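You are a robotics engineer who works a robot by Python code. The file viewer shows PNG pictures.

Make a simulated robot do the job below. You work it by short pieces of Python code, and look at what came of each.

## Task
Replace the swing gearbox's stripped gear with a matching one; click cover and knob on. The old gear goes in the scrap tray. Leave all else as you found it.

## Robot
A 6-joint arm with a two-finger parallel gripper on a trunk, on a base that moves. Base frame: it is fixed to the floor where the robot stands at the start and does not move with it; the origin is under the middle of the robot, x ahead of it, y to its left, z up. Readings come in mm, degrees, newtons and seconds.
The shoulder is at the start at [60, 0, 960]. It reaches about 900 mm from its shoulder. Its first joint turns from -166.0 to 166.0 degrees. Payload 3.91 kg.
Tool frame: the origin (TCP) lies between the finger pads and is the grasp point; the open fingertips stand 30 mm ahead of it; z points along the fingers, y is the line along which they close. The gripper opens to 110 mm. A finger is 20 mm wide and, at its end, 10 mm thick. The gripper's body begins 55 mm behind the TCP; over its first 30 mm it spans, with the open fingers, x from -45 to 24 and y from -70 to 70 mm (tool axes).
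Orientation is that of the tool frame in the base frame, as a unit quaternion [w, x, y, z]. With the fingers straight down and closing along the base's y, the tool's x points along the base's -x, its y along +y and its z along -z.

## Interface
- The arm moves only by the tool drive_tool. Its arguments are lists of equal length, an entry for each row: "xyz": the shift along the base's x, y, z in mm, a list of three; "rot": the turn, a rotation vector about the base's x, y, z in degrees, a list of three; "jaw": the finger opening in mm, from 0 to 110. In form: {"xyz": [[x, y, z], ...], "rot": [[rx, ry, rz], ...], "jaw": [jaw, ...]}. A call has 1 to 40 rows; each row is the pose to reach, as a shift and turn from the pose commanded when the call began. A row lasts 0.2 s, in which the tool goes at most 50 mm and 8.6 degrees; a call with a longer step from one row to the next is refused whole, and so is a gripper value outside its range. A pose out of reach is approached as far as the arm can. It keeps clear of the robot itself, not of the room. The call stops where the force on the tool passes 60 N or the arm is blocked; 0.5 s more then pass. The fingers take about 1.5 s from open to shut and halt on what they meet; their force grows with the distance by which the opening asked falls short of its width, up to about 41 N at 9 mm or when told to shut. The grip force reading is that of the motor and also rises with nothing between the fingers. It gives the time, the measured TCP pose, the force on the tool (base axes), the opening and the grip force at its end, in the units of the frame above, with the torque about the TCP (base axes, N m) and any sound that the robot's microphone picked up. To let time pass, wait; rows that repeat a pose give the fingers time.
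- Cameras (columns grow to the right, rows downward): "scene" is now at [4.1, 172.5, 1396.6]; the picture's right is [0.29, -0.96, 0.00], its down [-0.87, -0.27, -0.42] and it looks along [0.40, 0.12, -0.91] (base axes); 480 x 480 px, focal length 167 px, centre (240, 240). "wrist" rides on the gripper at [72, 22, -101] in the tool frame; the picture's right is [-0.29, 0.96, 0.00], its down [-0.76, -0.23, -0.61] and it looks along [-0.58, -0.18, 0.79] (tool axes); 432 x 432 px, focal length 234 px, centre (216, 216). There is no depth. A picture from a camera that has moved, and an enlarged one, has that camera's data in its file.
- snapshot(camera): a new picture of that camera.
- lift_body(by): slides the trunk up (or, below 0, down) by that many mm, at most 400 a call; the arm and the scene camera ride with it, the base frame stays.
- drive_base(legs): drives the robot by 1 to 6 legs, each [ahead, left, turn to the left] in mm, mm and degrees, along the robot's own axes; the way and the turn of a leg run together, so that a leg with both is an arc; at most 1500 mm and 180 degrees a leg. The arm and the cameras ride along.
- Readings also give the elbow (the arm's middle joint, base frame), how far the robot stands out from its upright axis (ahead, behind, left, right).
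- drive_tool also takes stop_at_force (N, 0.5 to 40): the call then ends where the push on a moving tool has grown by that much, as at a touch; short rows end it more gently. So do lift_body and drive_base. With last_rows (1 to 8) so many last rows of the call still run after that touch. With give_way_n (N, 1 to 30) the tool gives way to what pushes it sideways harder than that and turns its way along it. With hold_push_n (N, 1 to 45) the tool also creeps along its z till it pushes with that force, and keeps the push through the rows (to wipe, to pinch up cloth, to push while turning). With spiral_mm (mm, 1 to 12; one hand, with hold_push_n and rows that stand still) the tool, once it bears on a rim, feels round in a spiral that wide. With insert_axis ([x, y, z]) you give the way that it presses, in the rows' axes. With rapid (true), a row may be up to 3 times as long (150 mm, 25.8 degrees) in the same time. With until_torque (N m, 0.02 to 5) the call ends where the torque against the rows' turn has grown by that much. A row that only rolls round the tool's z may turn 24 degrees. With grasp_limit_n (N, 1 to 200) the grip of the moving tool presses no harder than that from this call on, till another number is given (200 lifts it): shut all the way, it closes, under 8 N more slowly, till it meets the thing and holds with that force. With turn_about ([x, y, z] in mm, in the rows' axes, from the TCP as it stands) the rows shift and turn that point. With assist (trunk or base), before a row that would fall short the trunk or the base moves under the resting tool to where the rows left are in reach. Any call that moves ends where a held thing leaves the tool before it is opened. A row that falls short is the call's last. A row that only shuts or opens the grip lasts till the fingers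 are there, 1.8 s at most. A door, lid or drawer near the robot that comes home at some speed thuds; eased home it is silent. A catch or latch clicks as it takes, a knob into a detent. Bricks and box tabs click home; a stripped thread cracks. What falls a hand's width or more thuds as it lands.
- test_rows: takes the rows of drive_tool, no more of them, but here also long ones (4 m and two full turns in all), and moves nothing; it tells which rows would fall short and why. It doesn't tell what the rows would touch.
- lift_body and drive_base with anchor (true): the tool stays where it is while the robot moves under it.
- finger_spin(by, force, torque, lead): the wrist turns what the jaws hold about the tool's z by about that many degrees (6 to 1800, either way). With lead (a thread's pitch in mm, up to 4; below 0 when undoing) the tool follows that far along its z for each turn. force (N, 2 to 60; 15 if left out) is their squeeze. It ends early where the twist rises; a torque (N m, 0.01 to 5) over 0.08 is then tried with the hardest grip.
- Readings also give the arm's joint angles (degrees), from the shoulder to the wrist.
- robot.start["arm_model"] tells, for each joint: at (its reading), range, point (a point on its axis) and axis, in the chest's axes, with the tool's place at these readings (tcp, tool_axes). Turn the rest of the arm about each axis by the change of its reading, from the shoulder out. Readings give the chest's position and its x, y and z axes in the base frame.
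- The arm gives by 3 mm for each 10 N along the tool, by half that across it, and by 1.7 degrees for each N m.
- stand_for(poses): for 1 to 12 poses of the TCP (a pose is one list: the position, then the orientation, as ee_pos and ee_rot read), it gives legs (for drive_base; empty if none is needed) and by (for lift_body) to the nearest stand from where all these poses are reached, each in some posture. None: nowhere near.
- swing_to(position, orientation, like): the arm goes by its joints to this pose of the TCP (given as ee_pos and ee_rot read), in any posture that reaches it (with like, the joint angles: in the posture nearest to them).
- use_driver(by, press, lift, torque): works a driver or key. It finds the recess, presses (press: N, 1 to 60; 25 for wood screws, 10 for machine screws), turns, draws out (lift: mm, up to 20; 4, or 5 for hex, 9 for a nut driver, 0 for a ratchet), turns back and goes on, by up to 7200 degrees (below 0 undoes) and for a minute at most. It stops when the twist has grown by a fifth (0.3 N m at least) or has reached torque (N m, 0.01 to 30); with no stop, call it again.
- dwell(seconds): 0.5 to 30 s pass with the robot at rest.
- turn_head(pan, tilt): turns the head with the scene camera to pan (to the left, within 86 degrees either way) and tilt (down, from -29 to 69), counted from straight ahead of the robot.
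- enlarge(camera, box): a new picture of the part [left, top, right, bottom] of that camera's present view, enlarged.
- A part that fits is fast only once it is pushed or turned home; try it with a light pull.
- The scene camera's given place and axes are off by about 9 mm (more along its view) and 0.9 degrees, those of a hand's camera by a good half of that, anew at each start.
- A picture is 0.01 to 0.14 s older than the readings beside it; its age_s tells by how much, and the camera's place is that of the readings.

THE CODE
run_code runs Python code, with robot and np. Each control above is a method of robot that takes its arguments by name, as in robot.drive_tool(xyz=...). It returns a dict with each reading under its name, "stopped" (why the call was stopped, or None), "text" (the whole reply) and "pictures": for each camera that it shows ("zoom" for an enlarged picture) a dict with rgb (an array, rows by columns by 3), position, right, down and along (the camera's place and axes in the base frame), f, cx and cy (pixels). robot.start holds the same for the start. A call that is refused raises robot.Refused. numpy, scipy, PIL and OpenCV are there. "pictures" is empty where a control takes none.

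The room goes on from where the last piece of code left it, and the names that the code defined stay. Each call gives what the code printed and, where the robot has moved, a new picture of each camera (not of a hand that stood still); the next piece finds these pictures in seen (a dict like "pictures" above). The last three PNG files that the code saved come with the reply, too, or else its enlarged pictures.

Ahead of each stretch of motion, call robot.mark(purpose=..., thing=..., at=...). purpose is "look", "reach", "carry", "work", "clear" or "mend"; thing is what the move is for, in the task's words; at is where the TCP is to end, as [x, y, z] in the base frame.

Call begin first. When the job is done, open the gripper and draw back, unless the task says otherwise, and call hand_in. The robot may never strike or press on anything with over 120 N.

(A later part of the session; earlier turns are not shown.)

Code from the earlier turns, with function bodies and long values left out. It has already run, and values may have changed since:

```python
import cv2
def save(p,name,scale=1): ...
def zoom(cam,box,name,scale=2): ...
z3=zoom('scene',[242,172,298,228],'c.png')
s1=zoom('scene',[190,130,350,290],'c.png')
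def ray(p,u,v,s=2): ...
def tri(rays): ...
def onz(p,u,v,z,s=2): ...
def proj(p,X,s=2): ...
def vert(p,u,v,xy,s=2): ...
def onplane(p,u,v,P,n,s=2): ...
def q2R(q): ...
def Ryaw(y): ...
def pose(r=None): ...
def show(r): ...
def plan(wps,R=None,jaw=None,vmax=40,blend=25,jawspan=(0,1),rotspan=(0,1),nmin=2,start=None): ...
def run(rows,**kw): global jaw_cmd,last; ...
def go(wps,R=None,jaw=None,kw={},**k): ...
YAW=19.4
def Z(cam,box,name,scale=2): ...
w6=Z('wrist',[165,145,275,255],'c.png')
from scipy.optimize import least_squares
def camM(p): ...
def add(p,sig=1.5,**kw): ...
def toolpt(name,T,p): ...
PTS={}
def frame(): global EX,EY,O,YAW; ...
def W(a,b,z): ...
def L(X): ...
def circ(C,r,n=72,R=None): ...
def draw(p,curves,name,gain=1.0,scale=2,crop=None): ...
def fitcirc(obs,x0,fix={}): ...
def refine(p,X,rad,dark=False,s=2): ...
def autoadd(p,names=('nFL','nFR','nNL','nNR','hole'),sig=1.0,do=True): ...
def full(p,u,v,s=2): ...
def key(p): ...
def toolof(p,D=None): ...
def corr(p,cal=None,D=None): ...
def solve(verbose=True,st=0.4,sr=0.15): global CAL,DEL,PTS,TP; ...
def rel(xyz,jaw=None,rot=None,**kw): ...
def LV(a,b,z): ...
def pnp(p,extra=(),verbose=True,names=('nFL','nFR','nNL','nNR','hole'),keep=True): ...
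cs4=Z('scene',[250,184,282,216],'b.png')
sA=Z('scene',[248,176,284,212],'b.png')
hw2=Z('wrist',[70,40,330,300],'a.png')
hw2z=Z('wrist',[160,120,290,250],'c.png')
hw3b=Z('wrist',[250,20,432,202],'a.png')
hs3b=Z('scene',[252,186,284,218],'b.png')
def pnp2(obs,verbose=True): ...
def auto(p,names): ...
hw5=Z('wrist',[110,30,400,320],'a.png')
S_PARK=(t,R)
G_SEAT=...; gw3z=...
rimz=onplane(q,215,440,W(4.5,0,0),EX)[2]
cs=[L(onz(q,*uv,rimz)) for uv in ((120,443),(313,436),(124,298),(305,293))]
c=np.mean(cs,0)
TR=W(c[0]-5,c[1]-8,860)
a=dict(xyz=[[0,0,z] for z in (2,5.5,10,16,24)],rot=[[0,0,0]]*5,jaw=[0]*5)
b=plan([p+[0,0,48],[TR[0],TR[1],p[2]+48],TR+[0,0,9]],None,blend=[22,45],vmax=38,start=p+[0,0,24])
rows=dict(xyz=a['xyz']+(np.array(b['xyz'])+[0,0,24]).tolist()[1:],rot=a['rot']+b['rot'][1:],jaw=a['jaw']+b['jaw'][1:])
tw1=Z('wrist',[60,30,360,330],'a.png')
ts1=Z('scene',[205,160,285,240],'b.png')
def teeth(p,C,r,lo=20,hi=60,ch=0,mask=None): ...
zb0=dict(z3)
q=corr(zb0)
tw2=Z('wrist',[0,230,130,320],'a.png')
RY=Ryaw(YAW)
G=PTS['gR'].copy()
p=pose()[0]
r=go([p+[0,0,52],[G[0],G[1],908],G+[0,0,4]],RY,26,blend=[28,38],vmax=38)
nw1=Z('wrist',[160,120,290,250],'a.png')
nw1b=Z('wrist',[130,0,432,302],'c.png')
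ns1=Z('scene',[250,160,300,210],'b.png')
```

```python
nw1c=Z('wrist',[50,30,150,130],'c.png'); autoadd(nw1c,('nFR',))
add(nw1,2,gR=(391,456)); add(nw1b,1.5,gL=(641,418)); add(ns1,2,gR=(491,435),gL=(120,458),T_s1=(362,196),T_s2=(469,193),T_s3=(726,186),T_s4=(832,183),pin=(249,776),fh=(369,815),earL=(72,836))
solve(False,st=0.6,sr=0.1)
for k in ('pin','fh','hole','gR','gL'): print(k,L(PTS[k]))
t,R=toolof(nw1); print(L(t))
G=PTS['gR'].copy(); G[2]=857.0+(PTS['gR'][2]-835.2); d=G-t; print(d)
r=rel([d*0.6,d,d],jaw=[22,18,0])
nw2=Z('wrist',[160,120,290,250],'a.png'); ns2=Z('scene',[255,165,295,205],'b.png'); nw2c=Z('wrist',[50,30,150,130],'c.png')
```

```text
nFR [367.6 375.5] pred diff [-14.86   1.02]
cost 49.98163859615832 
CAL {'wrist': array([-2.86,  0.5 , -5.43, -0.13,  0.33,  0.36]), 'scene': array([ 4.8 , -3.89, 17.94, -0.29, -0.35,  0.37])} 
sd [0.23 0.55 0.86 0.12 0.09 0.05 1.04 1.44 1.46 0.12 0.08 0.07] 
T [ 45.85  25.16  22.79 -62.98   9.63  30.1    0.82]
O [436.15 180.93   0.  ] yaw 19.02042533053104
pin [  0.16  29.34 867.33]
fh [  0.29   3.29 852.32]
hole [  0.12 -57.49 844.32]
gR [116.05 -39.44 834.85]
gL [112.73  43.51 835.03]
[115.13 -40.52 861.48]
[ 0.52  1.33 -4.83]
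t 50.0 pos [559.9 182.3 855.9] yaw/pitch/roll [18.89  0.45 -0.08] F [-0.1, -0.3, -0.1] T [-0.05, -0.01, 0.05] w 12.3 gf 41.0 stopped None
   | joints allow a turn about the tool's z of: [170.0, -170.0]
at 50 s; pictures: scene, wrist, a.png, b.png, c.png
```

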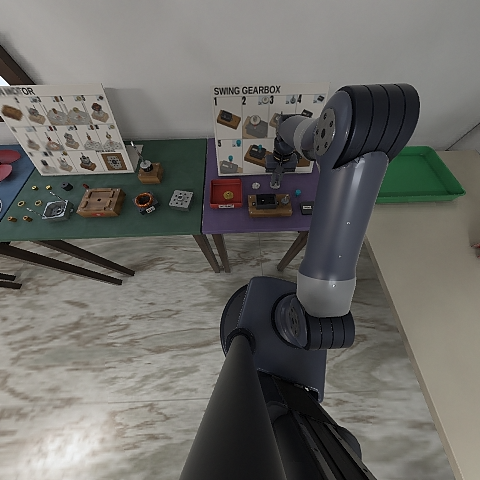

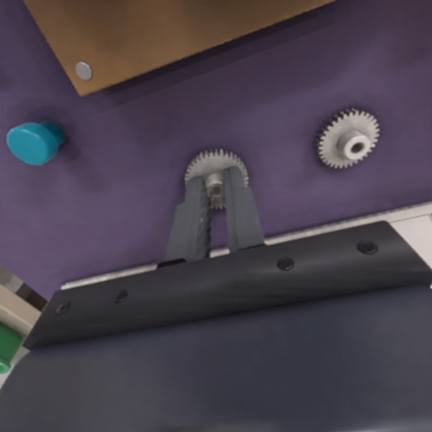

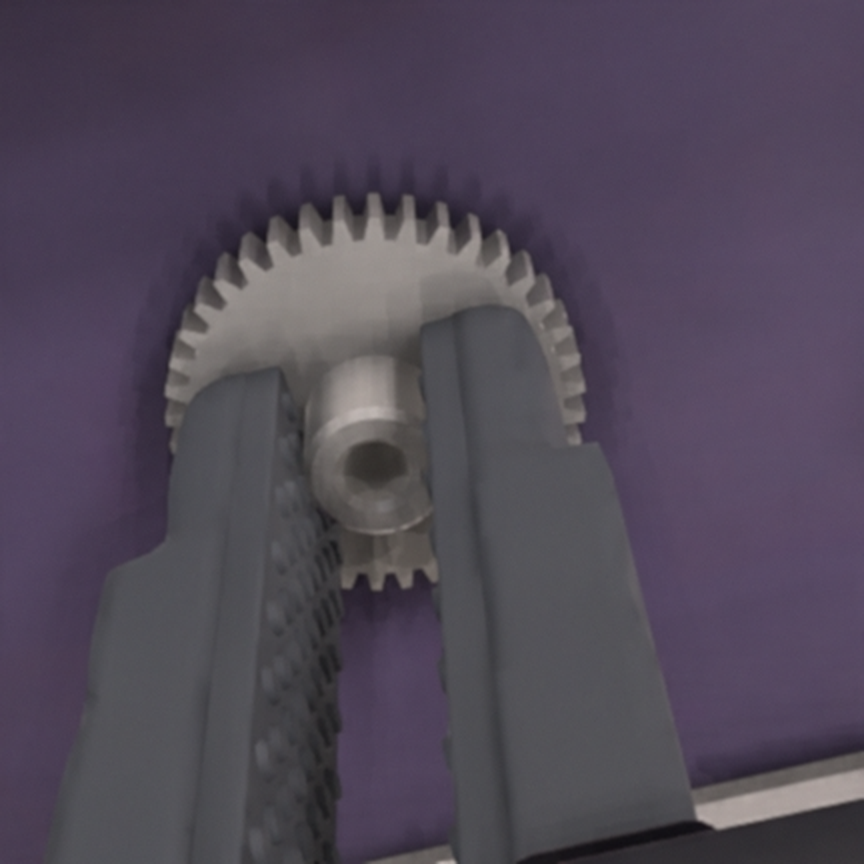

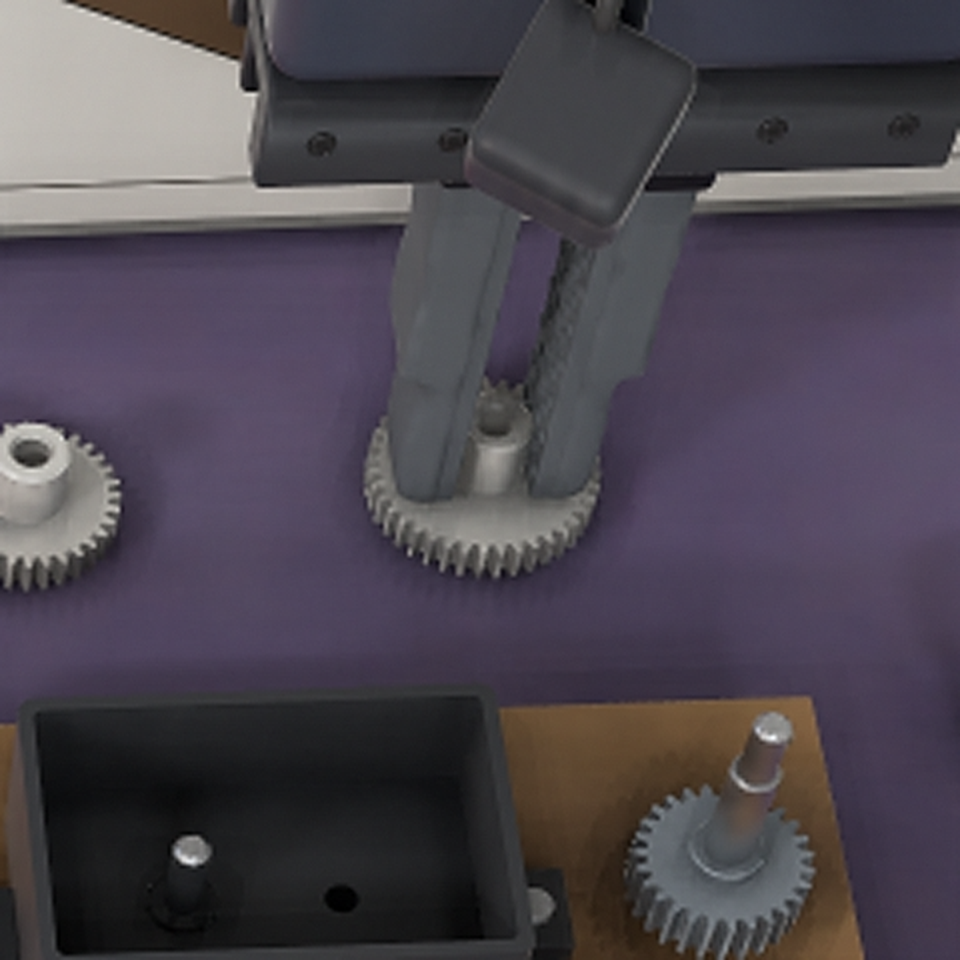

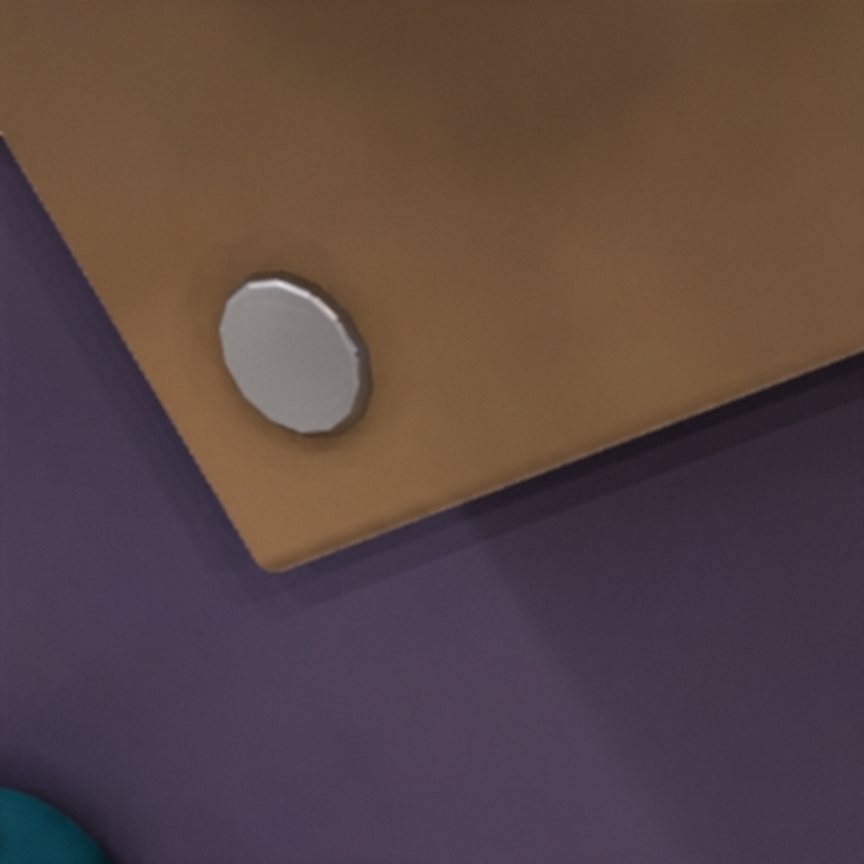

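```python
t,R=pnp2(auto(nw2c,('nFR',))+[(ns2,'T_s1',321,144),(ns2,'T_s2',453,140),(ns2,'T_s3',772,130),(ns2,'T_s4',903,126),(ns2,'pin',192,851),(ns2,'fh',341,898),(ns2,'gL',31,452)])
hub=onz(corr(nw2),376,474,PTS['gR'][2]); print('hub',L(hub))
bore=hub.copy(); bore[2]=819
G_BORE=R.inv().apply(bore-t); print('bore in tool',G_BORE)
ho=onz(corr(gw3z),379,480,870.0); print('old hub',L(ho),G_SEAT[1].inv().apply(ho-G_SEAT[0]),'new hub in tool',R.inv().apply(hub-t))
G_R=R
GP=PTS['pin'].copy()
tgt=np.array([GP[0],GP[1],877.5])-R.apply(G_BORE)+(pose()[0]-t)
robot.mark(purpose='carry',thing='matching gear',at=[tgt[0],tgt[1],891])
p=pose()[0]
r=go([p+[0,0,78],[tgt[0],tgt[1],p[2]+78],tgt],None,blend=[45,18],vmax=28)
nw3=Z('wrist',[50,30,330,310],'a.png'); ns3=Z('scene',[245,175,295,225],'b.png'); nw3z=Z('wrist',[160,120,290,250],'c.png')
t,R=pnp2(auto(nw3,('nNR','nNL','nFL','earL'))); print('bore',L(t+R.apply(G_BORE)))
```

```text
pnp ['nFR', 'T_s1', 'T_s2', 'T_s3', 'T_s4', 'pin', 'fh', 'gL'] delta [-0.38 -0.75  0.36  0.01  0.02 -0.01] maxres 3.1914248810963577 
  tool local [116.83 -39.62 856.26] ypr [-0.14  0.47 -0.06]
hub [116.42 -39.82 834.85]
bore in tool [ 0.11 -0.26 37.26]
old hub [  0.02  29.64 870.  ] [-0.58 -0.18 21.58] new hub in tool [ 0.24 -0.23 21.41]
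t 52.8 pos [425.6 210.4 914.1] yaw/pitch/roll [18.89  0.45 -0.08] F [-0.5, 1.1, 0.4] T [0.0, 0.06, -0.01] w 12.3 gf 40.4 stopped None
   | joints allow a turn about the tool's z of: [160.0, -180.0]
pnp ['nNR', 'nFL', 'earL'] delta [-0.32 -0.42  0.06 -0.02  0.01  0.  ] maxres 0.21148486304902292 
  tool local [ -0.81  31.01 914.16] ypr [-0.13  0.46 -0.1 ]
bore [ -1.23  30.79 876.91]
at 53 s; pictures: scene, wrist, a.png, b.png, c.png
```

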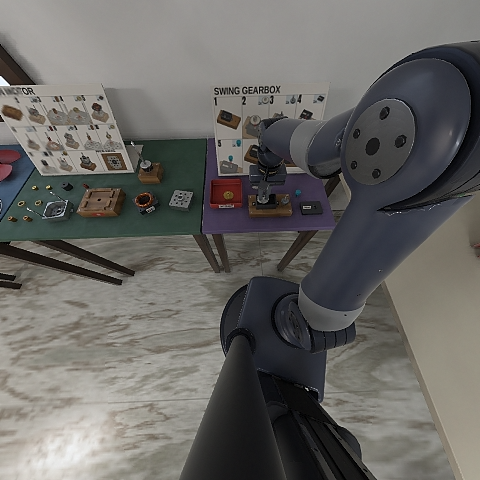

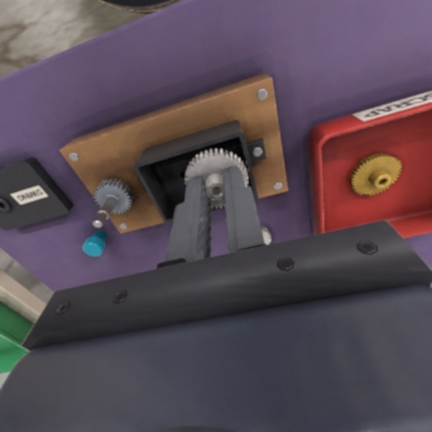

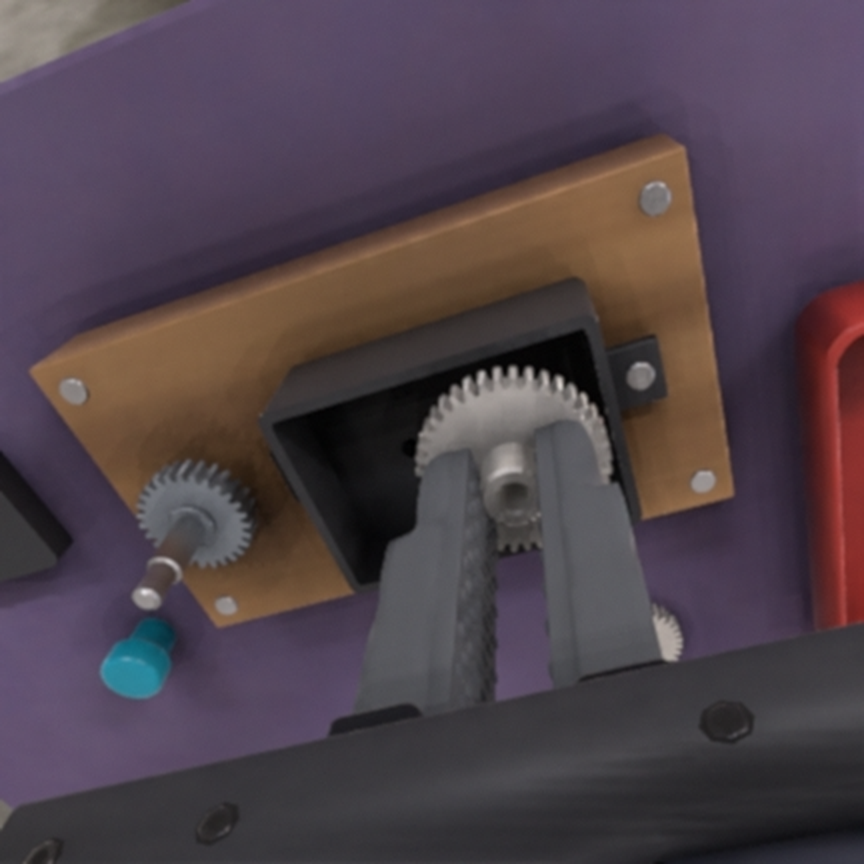

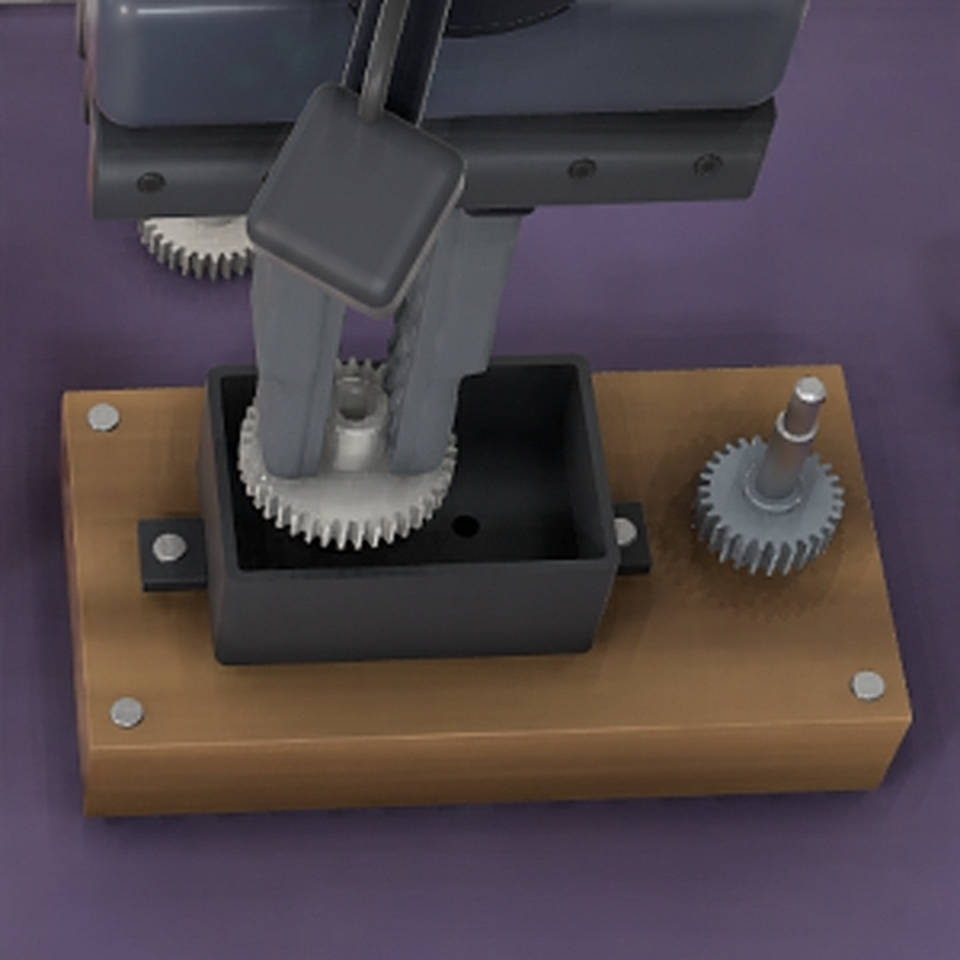

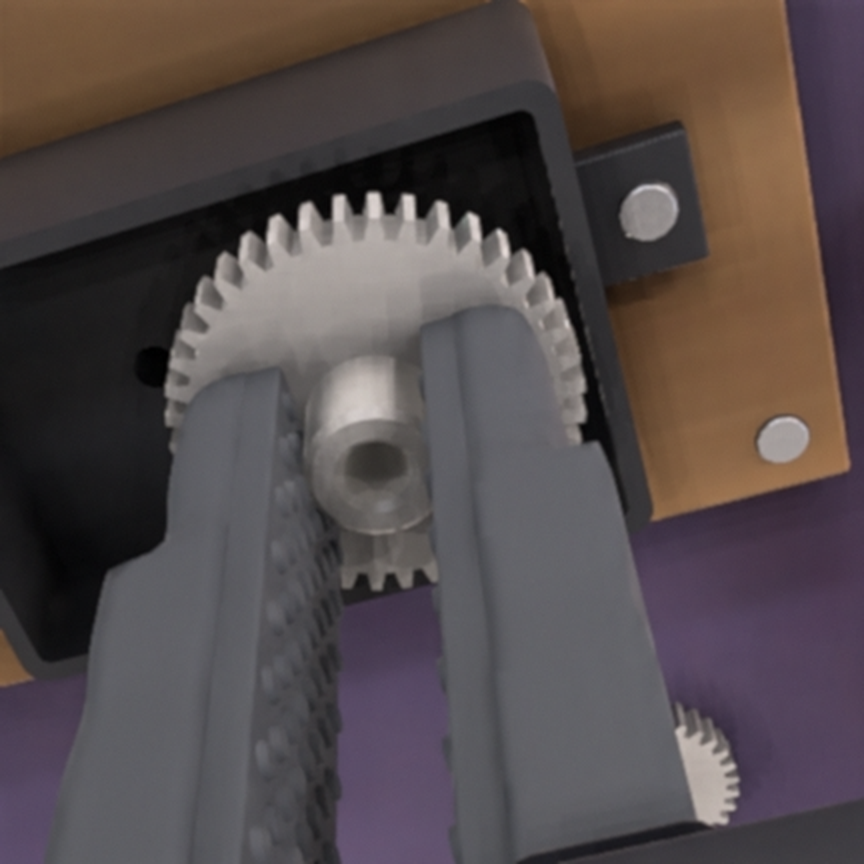

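```python
b=t+R.apply(G_BORE); d=np.array([GP[0],GP[1],869.8])-b; dd=d*[1,1,0]
r=rel([dd*0.7+[0,0,d[2]*0.3],dd+[0,0,d[2]*0.7],d],stop_at_force=5)
nw4=Z('wrist',[50,30,330,310],'a.png')
t,R=pnp2(auto(nw4,('nNR','nNL','nFL','earL'))); b=t+R.apply(G_BORE); print('bore',L(b))
d=(GP-b)*[1,1,0]; print(d)
if np.linalg.norm(d)<1.2 and r['stopped'] is None:
    r=rel([d*0.8+[0,0,-z] for z in (1.2,2.6,4,6,8.5,11,13.5,15.5,17,18.5,20,21.5)],stop_at_force=5)
    nw5=Z('wrist',[50,30,330,310],'a.png'); ns5=Z('scene',[245,175,295,225],'b.png'); nw5z=Z('wrist',[160,120,290,250],'c.png')
    t,R=pnp2(auto(nw5,('nNR','nNL','nFL','earL'))); b=t+R.apply(G_BORE); print('bore',L(b))
```

```text
t 53.7 pos [427.2 209.5 907.3] yaw/pitch/roll [18.76  0.45 -0.07] F [-0.4, -0.9, -0.3] T [0.01, -0.02, -0.01] w 12.3 gf 41.3 stopped None
   | joints allow a turn about the tool's z of: [160.0, -180.0]
pnp ['nNR', 'nNL', 'nFL', 'earL'] delta [-0.61 -0.11  0.19 -0.03  0.01  0.06] maxres 0.5898292895679447 
  tool local [  0.24  30.02 907.49] ypr [-0.21  0.46 -0.1 ]
bore [ -0.19  29.8  870.23]
[ 0.48 -0.32 -0.  ]
t 56.5 pos [427.  209.7 891.7] yaw/pitch/roll [18.89  0.13  0.09] F [0.4, 0.9, 2.2] T [0.01, 0.02, 0.02] w 12.3 gf 41.0 stopped stopped in row 12: the force on the tool changed by as much as was asked; the commanded pose now lies on the row's line, as far along as the tool got
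   | joints allow a turn about the tool's z of: [160.0, -180.0]
   | stopped in row 12: the force on the tool changed by as much as was asked; the commanded pose now lies on the row's line, as far along as the tool got
pnp ['nNL', 'nFL', 'earL'] delta [ 0.36 -1.08 -0.44 -0.02 -0.01  0.02] maxres 0.4799926407304511 
  tool local [  0.71  29.05 891.26] ypr [-0.12  0.12  0.07]
bore [  0.54  28.86 854.  ]
at 57 s; pictures: scene, wrist, a.png, b.png, c.png
```

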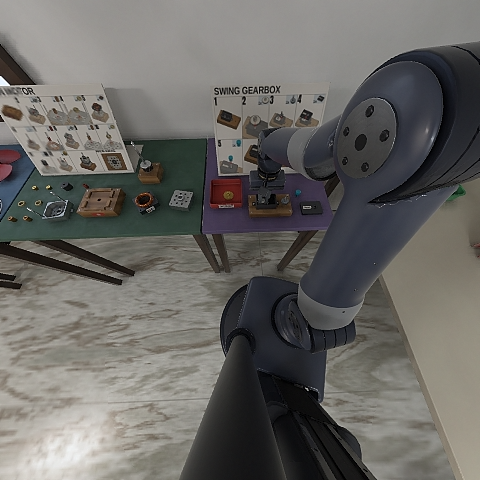

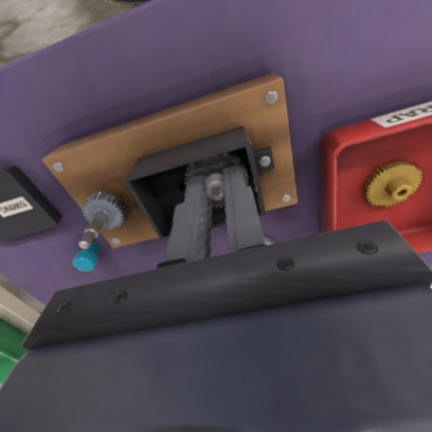

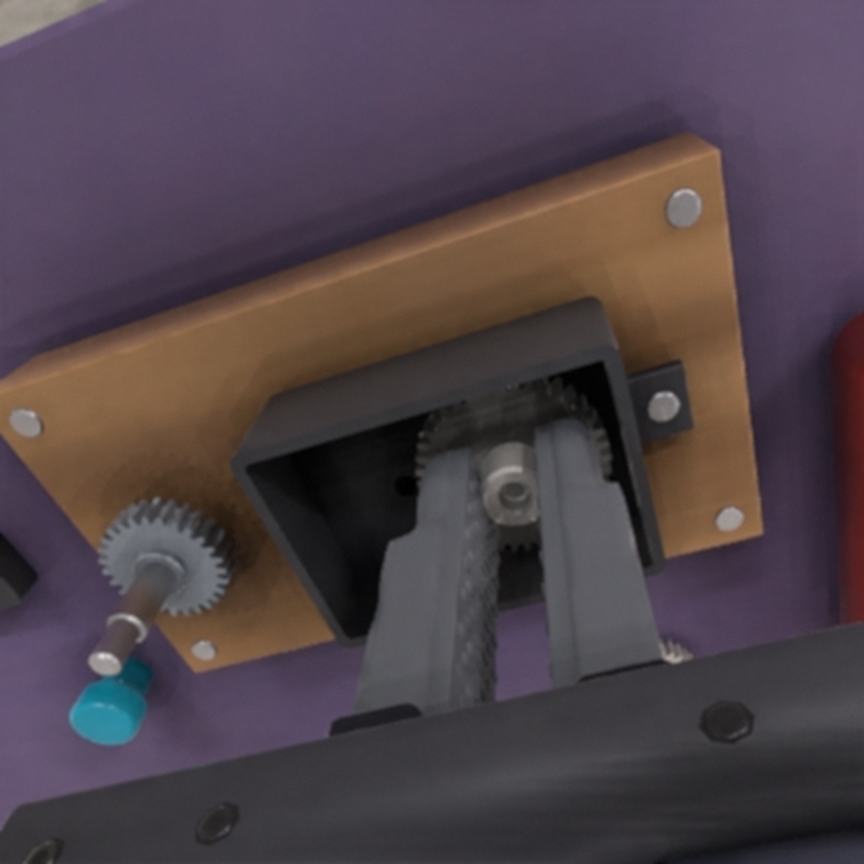

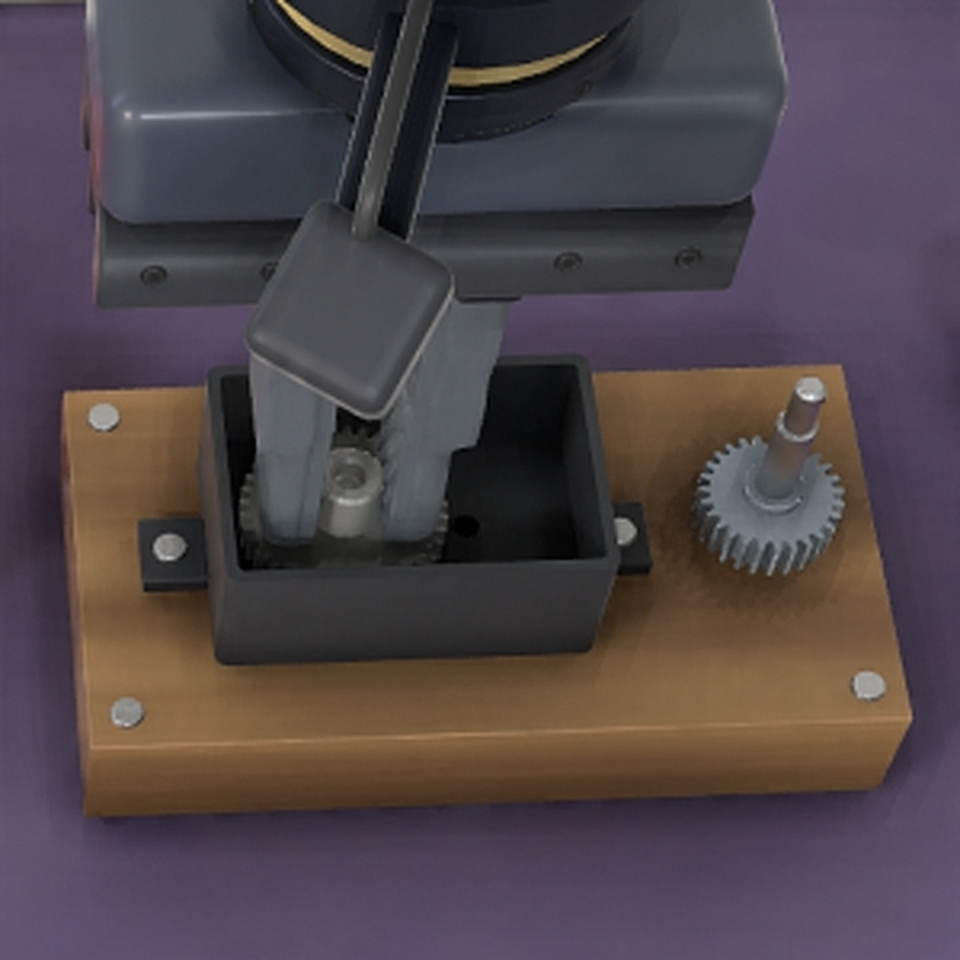

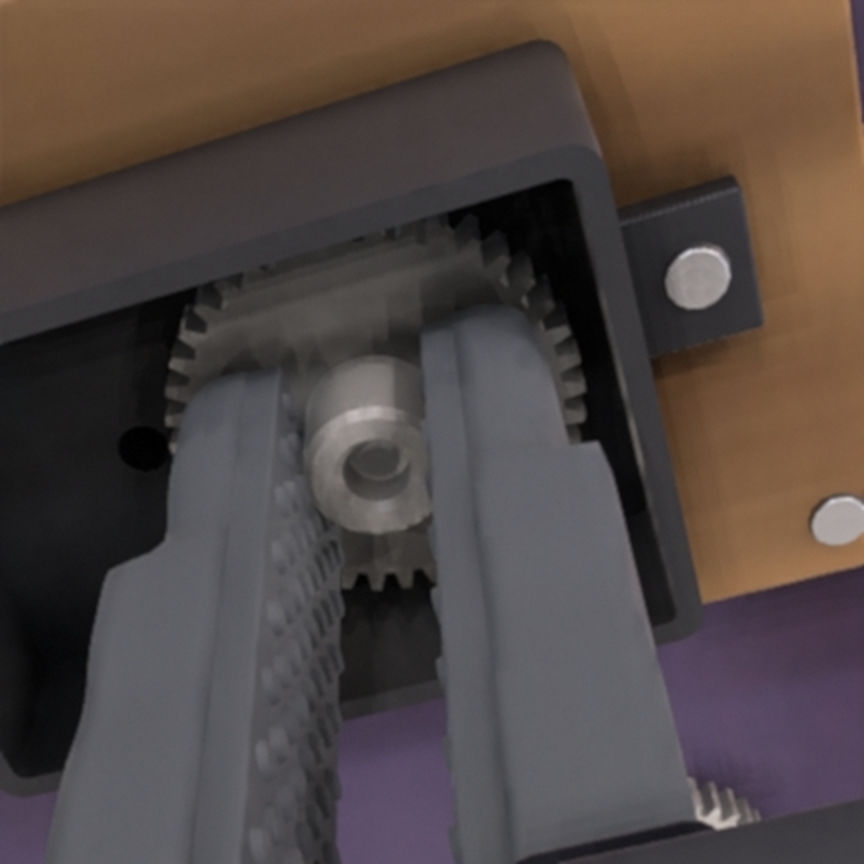

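```python
t3,R3=toolof(nw3z); C=t3+R3.apply(G_BORE)+[0,0,6]
def tips(p,pts,z):
    q=corr(p); X=np.array([L(onz(q,u,v,z)) for u,v in pts])
    s=least_squares(lambda c: np.linalg.norm(X[:,:2]-c[:2],axis=1)-c[2],[X[:,0].mean(),X[:,1].mean(),21]); c=s.x
    return c,np.degrees(np.arctan2(X[:,1]-c[1],X[:,0]-c[0]))
c,a=tips(nw3z,[(167,397),(171,367),(184,333),(199,306),(219,281),(246,255),(276,237),(308,223),(341,216),(374,212),(408,214),(442,221),(474,233),(504,251),(530,274),(552,302),(569,332),(581,364),(585,394),(348,589),(377,591),(406,588)],C[2])
print(c,a,(a+4.5)%9-4.5)
print('yaw change to seat',(toolof(nw5)[1]*R3.inv()).as_rotvec(degrees=True))
print(teeth(nw3z,C,21,mask=lambda d:(d>100)&(d<290)), teeth(ns3,C,21,mask=lambda d:(d>270)|(d<90)))
print('old at grip',teeth(hw3b,W(0,29.4,859.8),21,mask=lambda d:(d>230)&(d<330)),teeth(hw2z,W(0,29.4,859.8),21,mask=lambda d:(d>10)&(d<130)),teeth(hw3b,W(0,29.4,859.8),21,mask=lambda d:(d>10)&(d<130)))
print('grey before',teeth(cs4,W(0,3.3,869.2),15,20,40),'parked',teeth(ns3,W(0,-57.5,859.8),15,20,40))
```

```text
[-1.77 31.12 20.97] [-113.54 -122.76 -133.61 -142.56 -151.56 -161.71 -170.83 -179.7   171.88
  163.66  155.25  146.61  137.95  128.85  119.49  109.48   99.42   89.17
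   79.91  -25.33  -16.85   -8.34] [ 3.46  3.24  1.39  1.44  1.44  0.29  0.17  0.3   0.88  1.66  2.25  2.61
  2.95  2.85  2.49  1.48  0.42 -0.83 -1.09  1.67  1.15  0.66]
yaw change to seat [ 0.17 -0.34  0.01]
(array([41, 40, 42]), array([28500., 23817., 18959.], dtype=float32), np.float64(-3.6900098847179876)) (array([35, 39, 34]), array([6596., 6543., 6314.], dtype=float32), np.float64(3.6058135986328126))
old at grip (array([40, 41, 39]), array([29759., 29408., 23530.], dtype=float32), np.float64(0.3624541759490967)) (array([40, 39, 41]), array([25537., 22149., 21824.], dtype=float32), np.float64(-0.21573686599731445)) (array([40, 39, 41]), array([24916., 23379., 19594.], dtype=float32), np.float64(-0.7965202331542969))
grey before (array([27, 28, 23]), array([54449., 13286., 11371.], dtype=float32), np.float64(3.322268733271846)) parked (array([27, 28, 26]), array([36561., 19335., 10444.], dtype=float32), np.float64(2.5445618806061923))
at 57 s; pictures: none, as the robot has not moved
```

```python
top=tri([ray(corr(nw5),104,662),ray(corr(ns5),810,389)]); print('parked shaft top',L(top[0]),top[1])
print('collar',L(tri([ray(corr(nw5),159,574),ray(corr(ns5),775,487)])[0]), 'park pose',L(S_PARK[0]))
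RY=Ryaw(YAW)
robot.mark(purpose='clear',thing='matching gear',at=(pose()[0]+[0,0,30]).tolist())
r=rel([[0,0,0]],jaw=20)
SP_=W(0,-57.4,896.2)
robot.mark(purpose='reach',thing='shaft',at=SP_.tolist())
p=pose()[0]
r=go([p+[0,0,52],SP_+[0,0,47],SP_+[0,0,4]],RY,20,blend=[28,16],vmax=26)
pw1=Z('wrist',[110,30,400,320],'a.png'); ps1=Z('scene',[252,180,296,224],'b.png'); pw1b=Z('wrist',[250,20,432,202],'c.png')
t,R=pnp2(auto(pw1,('nNR','earR')))
```

```text
parked shaft top [ -0.18 -57.02 891.67] [0.12715823558516792, 0.12715823558512881]
collar [  0.17 -57.55 861.82] park pose [ -0.2  -56.73 896.09]
t 57.3 pos [427.1 210.  891.9] yaw/pitch/roll [18.89  0.11 -0.02] F [0.0, 0.0, 0.5] T [0.01, -0.02, 0.01] w 19.8 gf 0.1 stopped None
   | mean force: [-0.36, 0.19, 1.0]
   | joints allow a turn about the tool's z of: [160.0, -180.0]
t 59.9 pos [452.7 126.  898.2] yaw/pitch/roll [18.89  0.11 -0.02] F [-0.4, 0.0, -0.1] T [0.0, 0.0, 0.01] w 19.8 gf 0.0 stopped None
   | joints allow a turn about the tool's z of: [170.0, -170.0]
Traceback (most recent call last):
  File "code42", line 11, in <module>
    t,R=pnp2(auto(pw1,('nNR','earR')))
             ~~~~^^^^^^^^^^^^^^^^^^^^
  File "code30", line 18, in auto
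    uv=refine(p,PTS[n],2.6 if n=='fh' else 3.0,n in('hole','fh'))
                ~~~^^^
KeyError: 'earR'
at 60 s; pictures: scene, wrist, a.png, b.png, c.png
```

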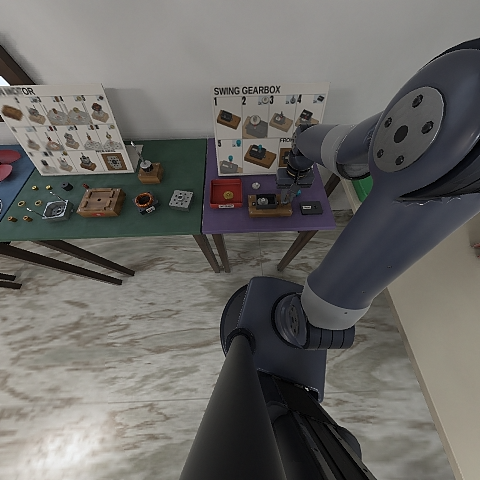

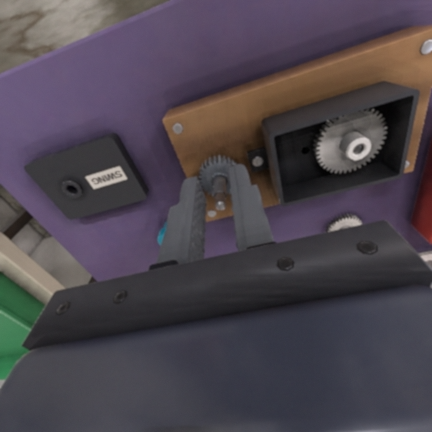

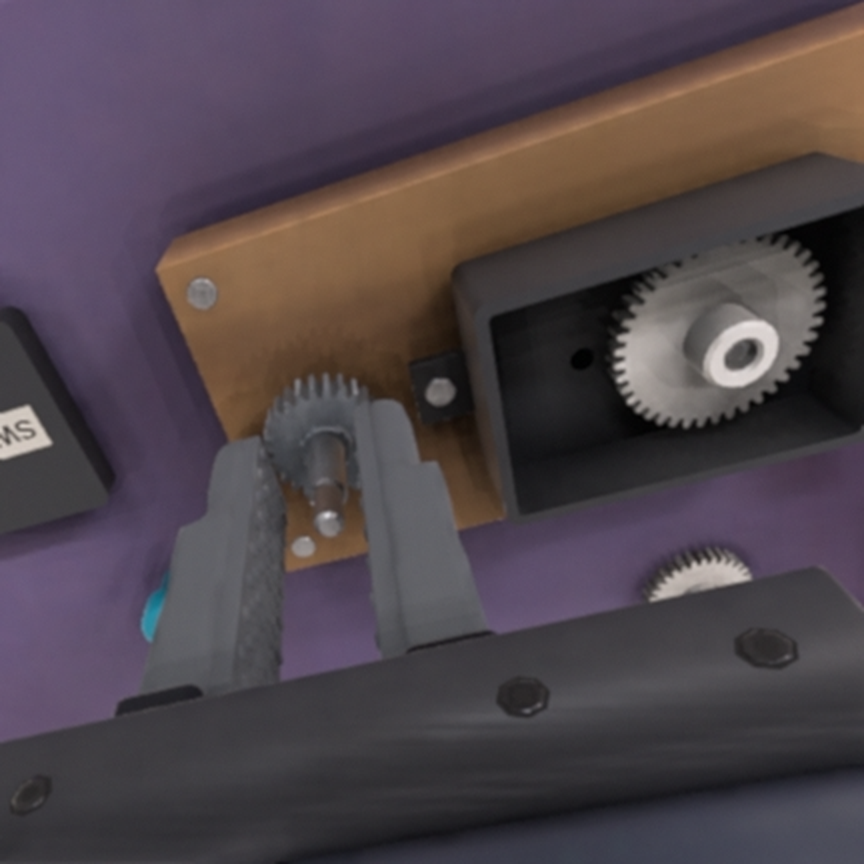

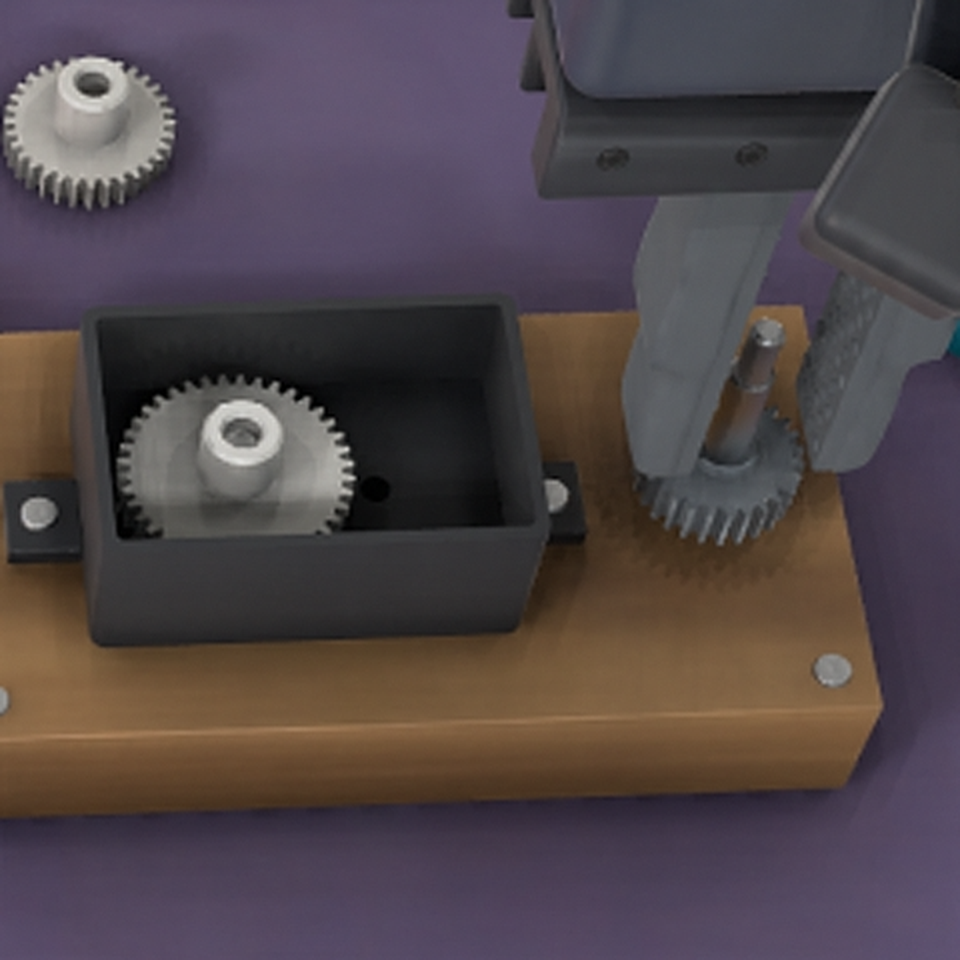

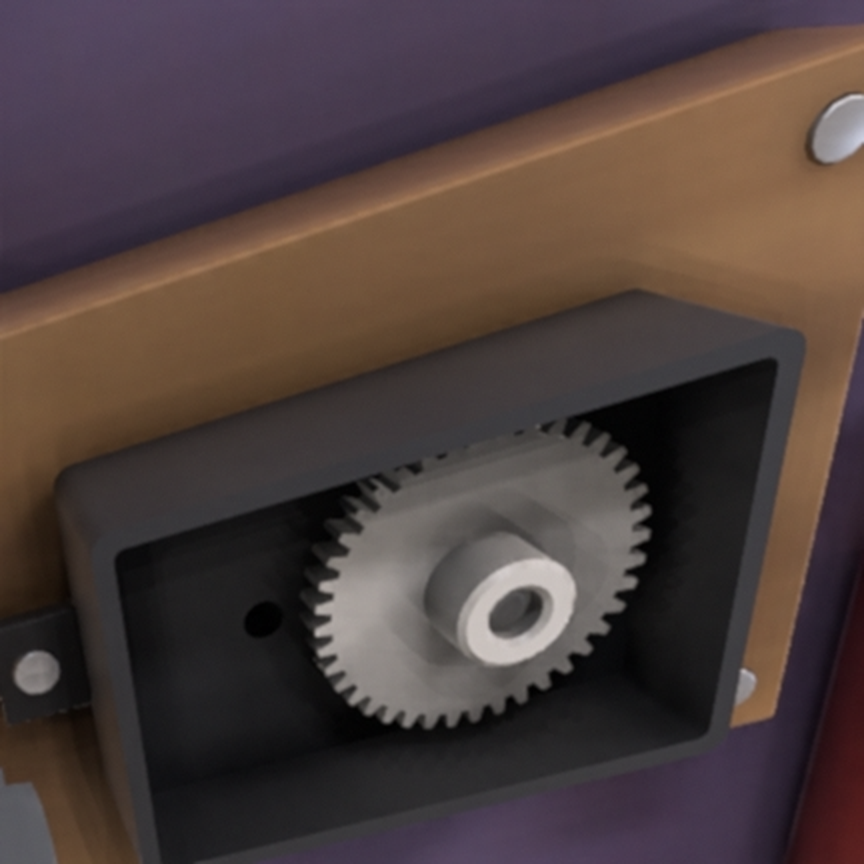

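```python
add(pw1b,1.5,earR=(37,672),fh=(264,620)); add(pw1,1.2,nNR=(202,293),nFR=(303,546)); add(hw5,1.2,earR=(434,393),nNR=(192,291),fh=(578,361)); add(ps1,2,T_s1=(612,158),T_s2=(751,154),nNR=(832,669),fh=(375,489),earL=(38,512))
solve(False,st=0.6,sr=0.1)
t,R=toolof(pw1); print('tool',L(t),'earR',L(PTS['earR']),'park',L(toolof(hw5)[0]))
for nm,p in (('old',hs3b),('new',ps1)):
    print(nm,[teeth(p,W(0.1,29.4,859.8),21,mask=m) for m in (lambda d:(d>240)|(d<100),lambda d:(d>245)&(d<320))])
d=W(0.1,-57.3,896.0)-t; print(d)
r=rel([d*0.7,d,d],jaw=[16,12,0])
pw2=Z('wrist',[110,30,400,320],'a.png'); ps2=Z('scene',[265,180,305,220],'b.png'); pw2z=Z('wrist',[160,120,270,230],'c.png')
```

```text
cost 54.84083689437057 
CAL {'wrist': array([-2.87,  0.5 , -5.42, -0.13,  0.33,  0.36]), 'scene': array([ 4.71, -3.86, 18.12, -0.29, -0.35,  0.38])} 
sd [0.23 0.55 0.86 0.12 0.09 0.05 1.02 1.43 1.45 0.12 0.08 0.07] 
T [ 45.83  25.15  22.81 -62.99   9.63  30.1    0.82]
O [436.07 181.04   0.  ] yaw 19.013408482411897
tool [ -1.32 -58.53 898.57] earR [  0.75 -28.51 847.84] park [  0.04 -56.74 895.87]
old [(array([40, 39, 42]), array([44462., 32238., 19350.], dtype=float32), np.float64(-0.28186352252960206)), (array([40, 41, 39]), array([25034., 23748., 22734.], dtype=float32), np.float64(-0.6601951122283936))]
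new [(array([40, 39, 42]), array([52960., 45586., 25821.], dtype=float32), np.float64(0.648991060256958)), (array([41, 40, 42]), array([28383., 28343., 24652.], dtype=float32), np.float64(-1.6382995233303164))]
[ 0.94  1.63 -2.57]
t 60.9 pos [455.8 126.3 896.2] yaw/pitch/roll [19.    0.36  0.06] F [-0.8, 1.6, -0.5] T [0.06, 0.04, 0.02] w 6.3 gf 40.8 stopped None
   | joints allow a turn about the tool's z of: [170.0, -170.0]
at 61 s; pictures: scene, wrist, a.png, b.png, c.png
```

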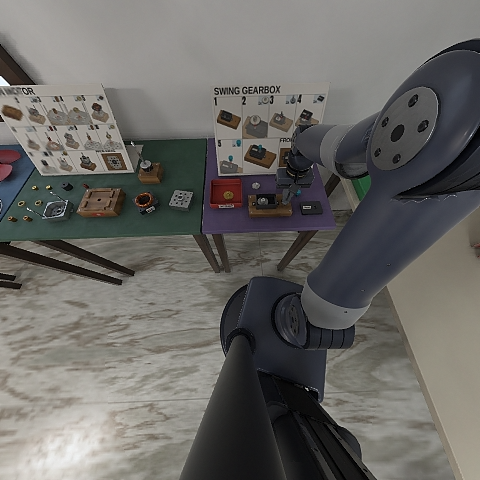

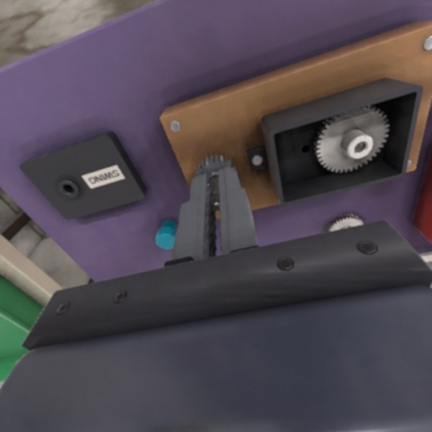

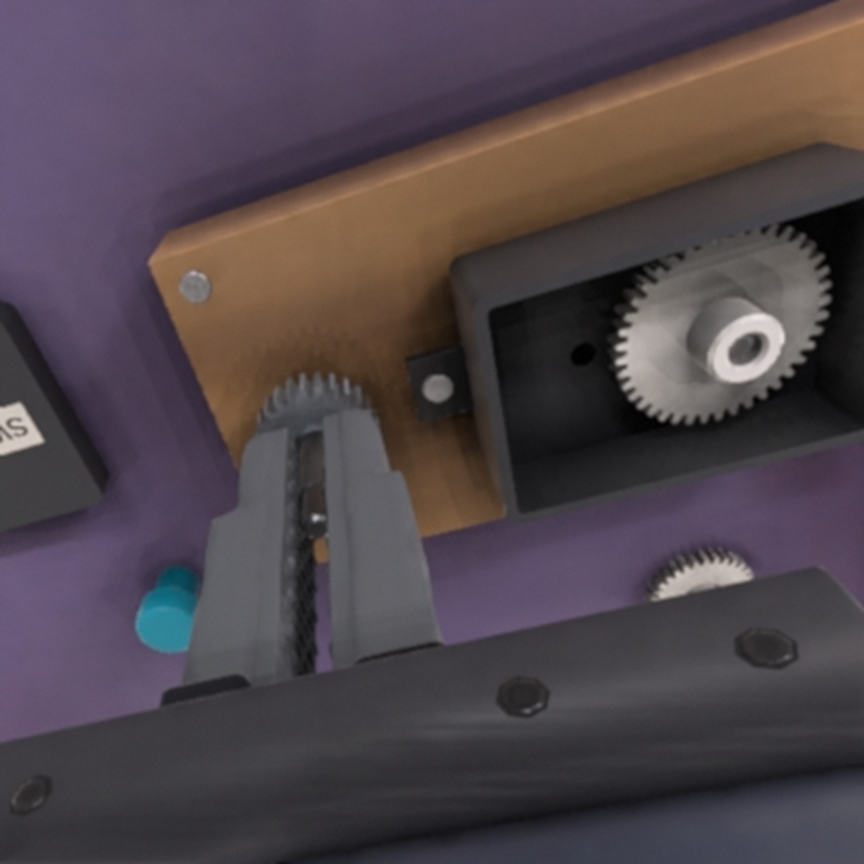

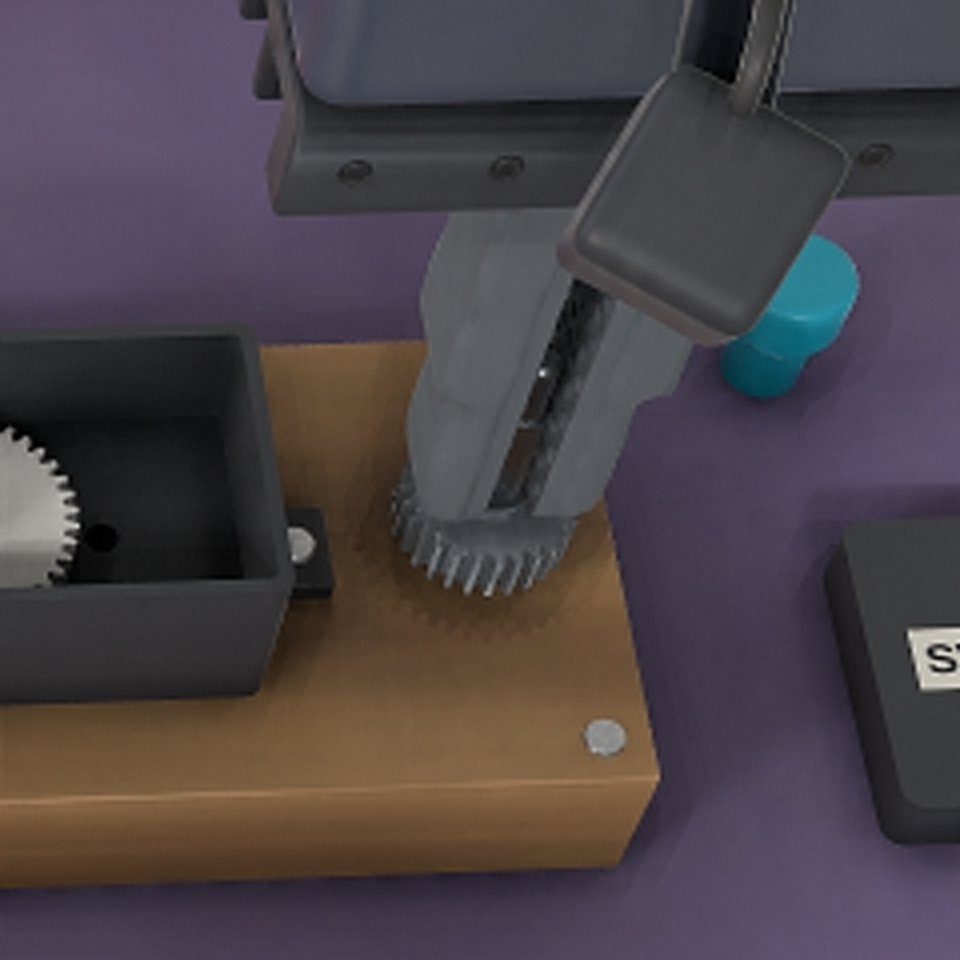

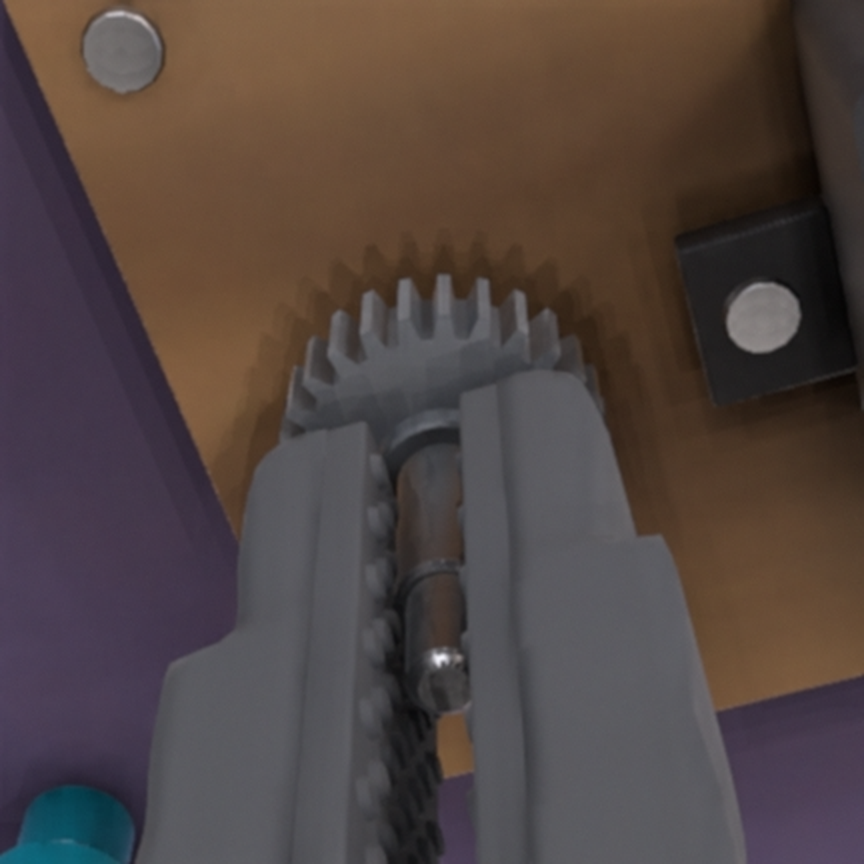

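```python
t,R=pnp2([(pw2z,'nNR',123,51),(pw2z,'earR',763,317),(pw2,'fh',583,354),(ps2,'T_s1',355,172),(ps2,'T_s2',506,167),(ps2,'T_s4',875,156),(ps2,'nNR',605,737),(ps2,'fh',103,538)])
h=PTS['hole'].copy(); h[2]=836.7
S_SEAT=toolof(hw2); fh=PTS['fh'].copy(); fh[2]=846; print('first grip',S_SEAT[1].inv().apply(fh-S_SEAT[0]),'from hole',R.inv().apply(h-t))
S_TIP=np.array([0.05,-0.12,59.4])
FH=PTS['fh'].copy()
tgt=np.array([FH[0],FH[1],863.5])-R.apply(S_TIP)+(pose()[0]-t)
robot.mark(purpose='carry',thing='shaft',at=[tgt[0],tgt[1],905.4])
p=pose()[0]
r=go([p+[0,0,58],[tgt[0],tgt[1],p[2]+58],tgt],None,blend=[22,18],vmax=17)
pw3=Z('wrist',[70,40,330,300],'a.png'); ps3=Z('scene',[245,172,295,222],'b.png'); pw3z=Z('wrist',[160,120,270,230],'c.png')
t,R=pnp2(auto(pw3,('nNR','nNL','nFL','nFR','earL','hole'))); print('tip',L(t+R.apply(S_TIP)),'hole',L(FH))
```

```text
pnp ['nNR', 'earR', 'fh', 'T_s1', 'T_s2', 'T_s4', 'nNR', 'fh'] delta [ 0.21 -0.04 -0.13 -0.03 -0.01 -0.14] maxres 100.50018414257163 
  tool local [  1.01 -58.29 896.07] ypr [-0.15  0.35  0.03]
first grip [-0.47 -0.06 59.3 ] from hole [ 0.56  0.67 59.38]
t 63.6 pos [435.3 186.  923.1] yaw/pitch/roll [19.    0.34 -0.06] F [0.4, -0.1, -1.3] T [0.0, -0.01, -0.02] w 6.3 gf 41.0 stopped None
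   | joints allow a turn about the tool's z of: [160.0, -180.0]
pnp ['nNR', 'nFL', 'nFR', 'earL', 'hole'] delta [ 0.2  -0.43  0.35  0.01 -0.01 -0.06] maxres 0.4231420291893784 
  tool local [  0.94   4.47 923.45] ypr [-0.08  0.33 -0.05]
tip [  0.56   4.42 864.05] hole [  0.12   3.39 852.56]
at 64 s; pictures: scene, wrist, a.png, b.png, c.png
```

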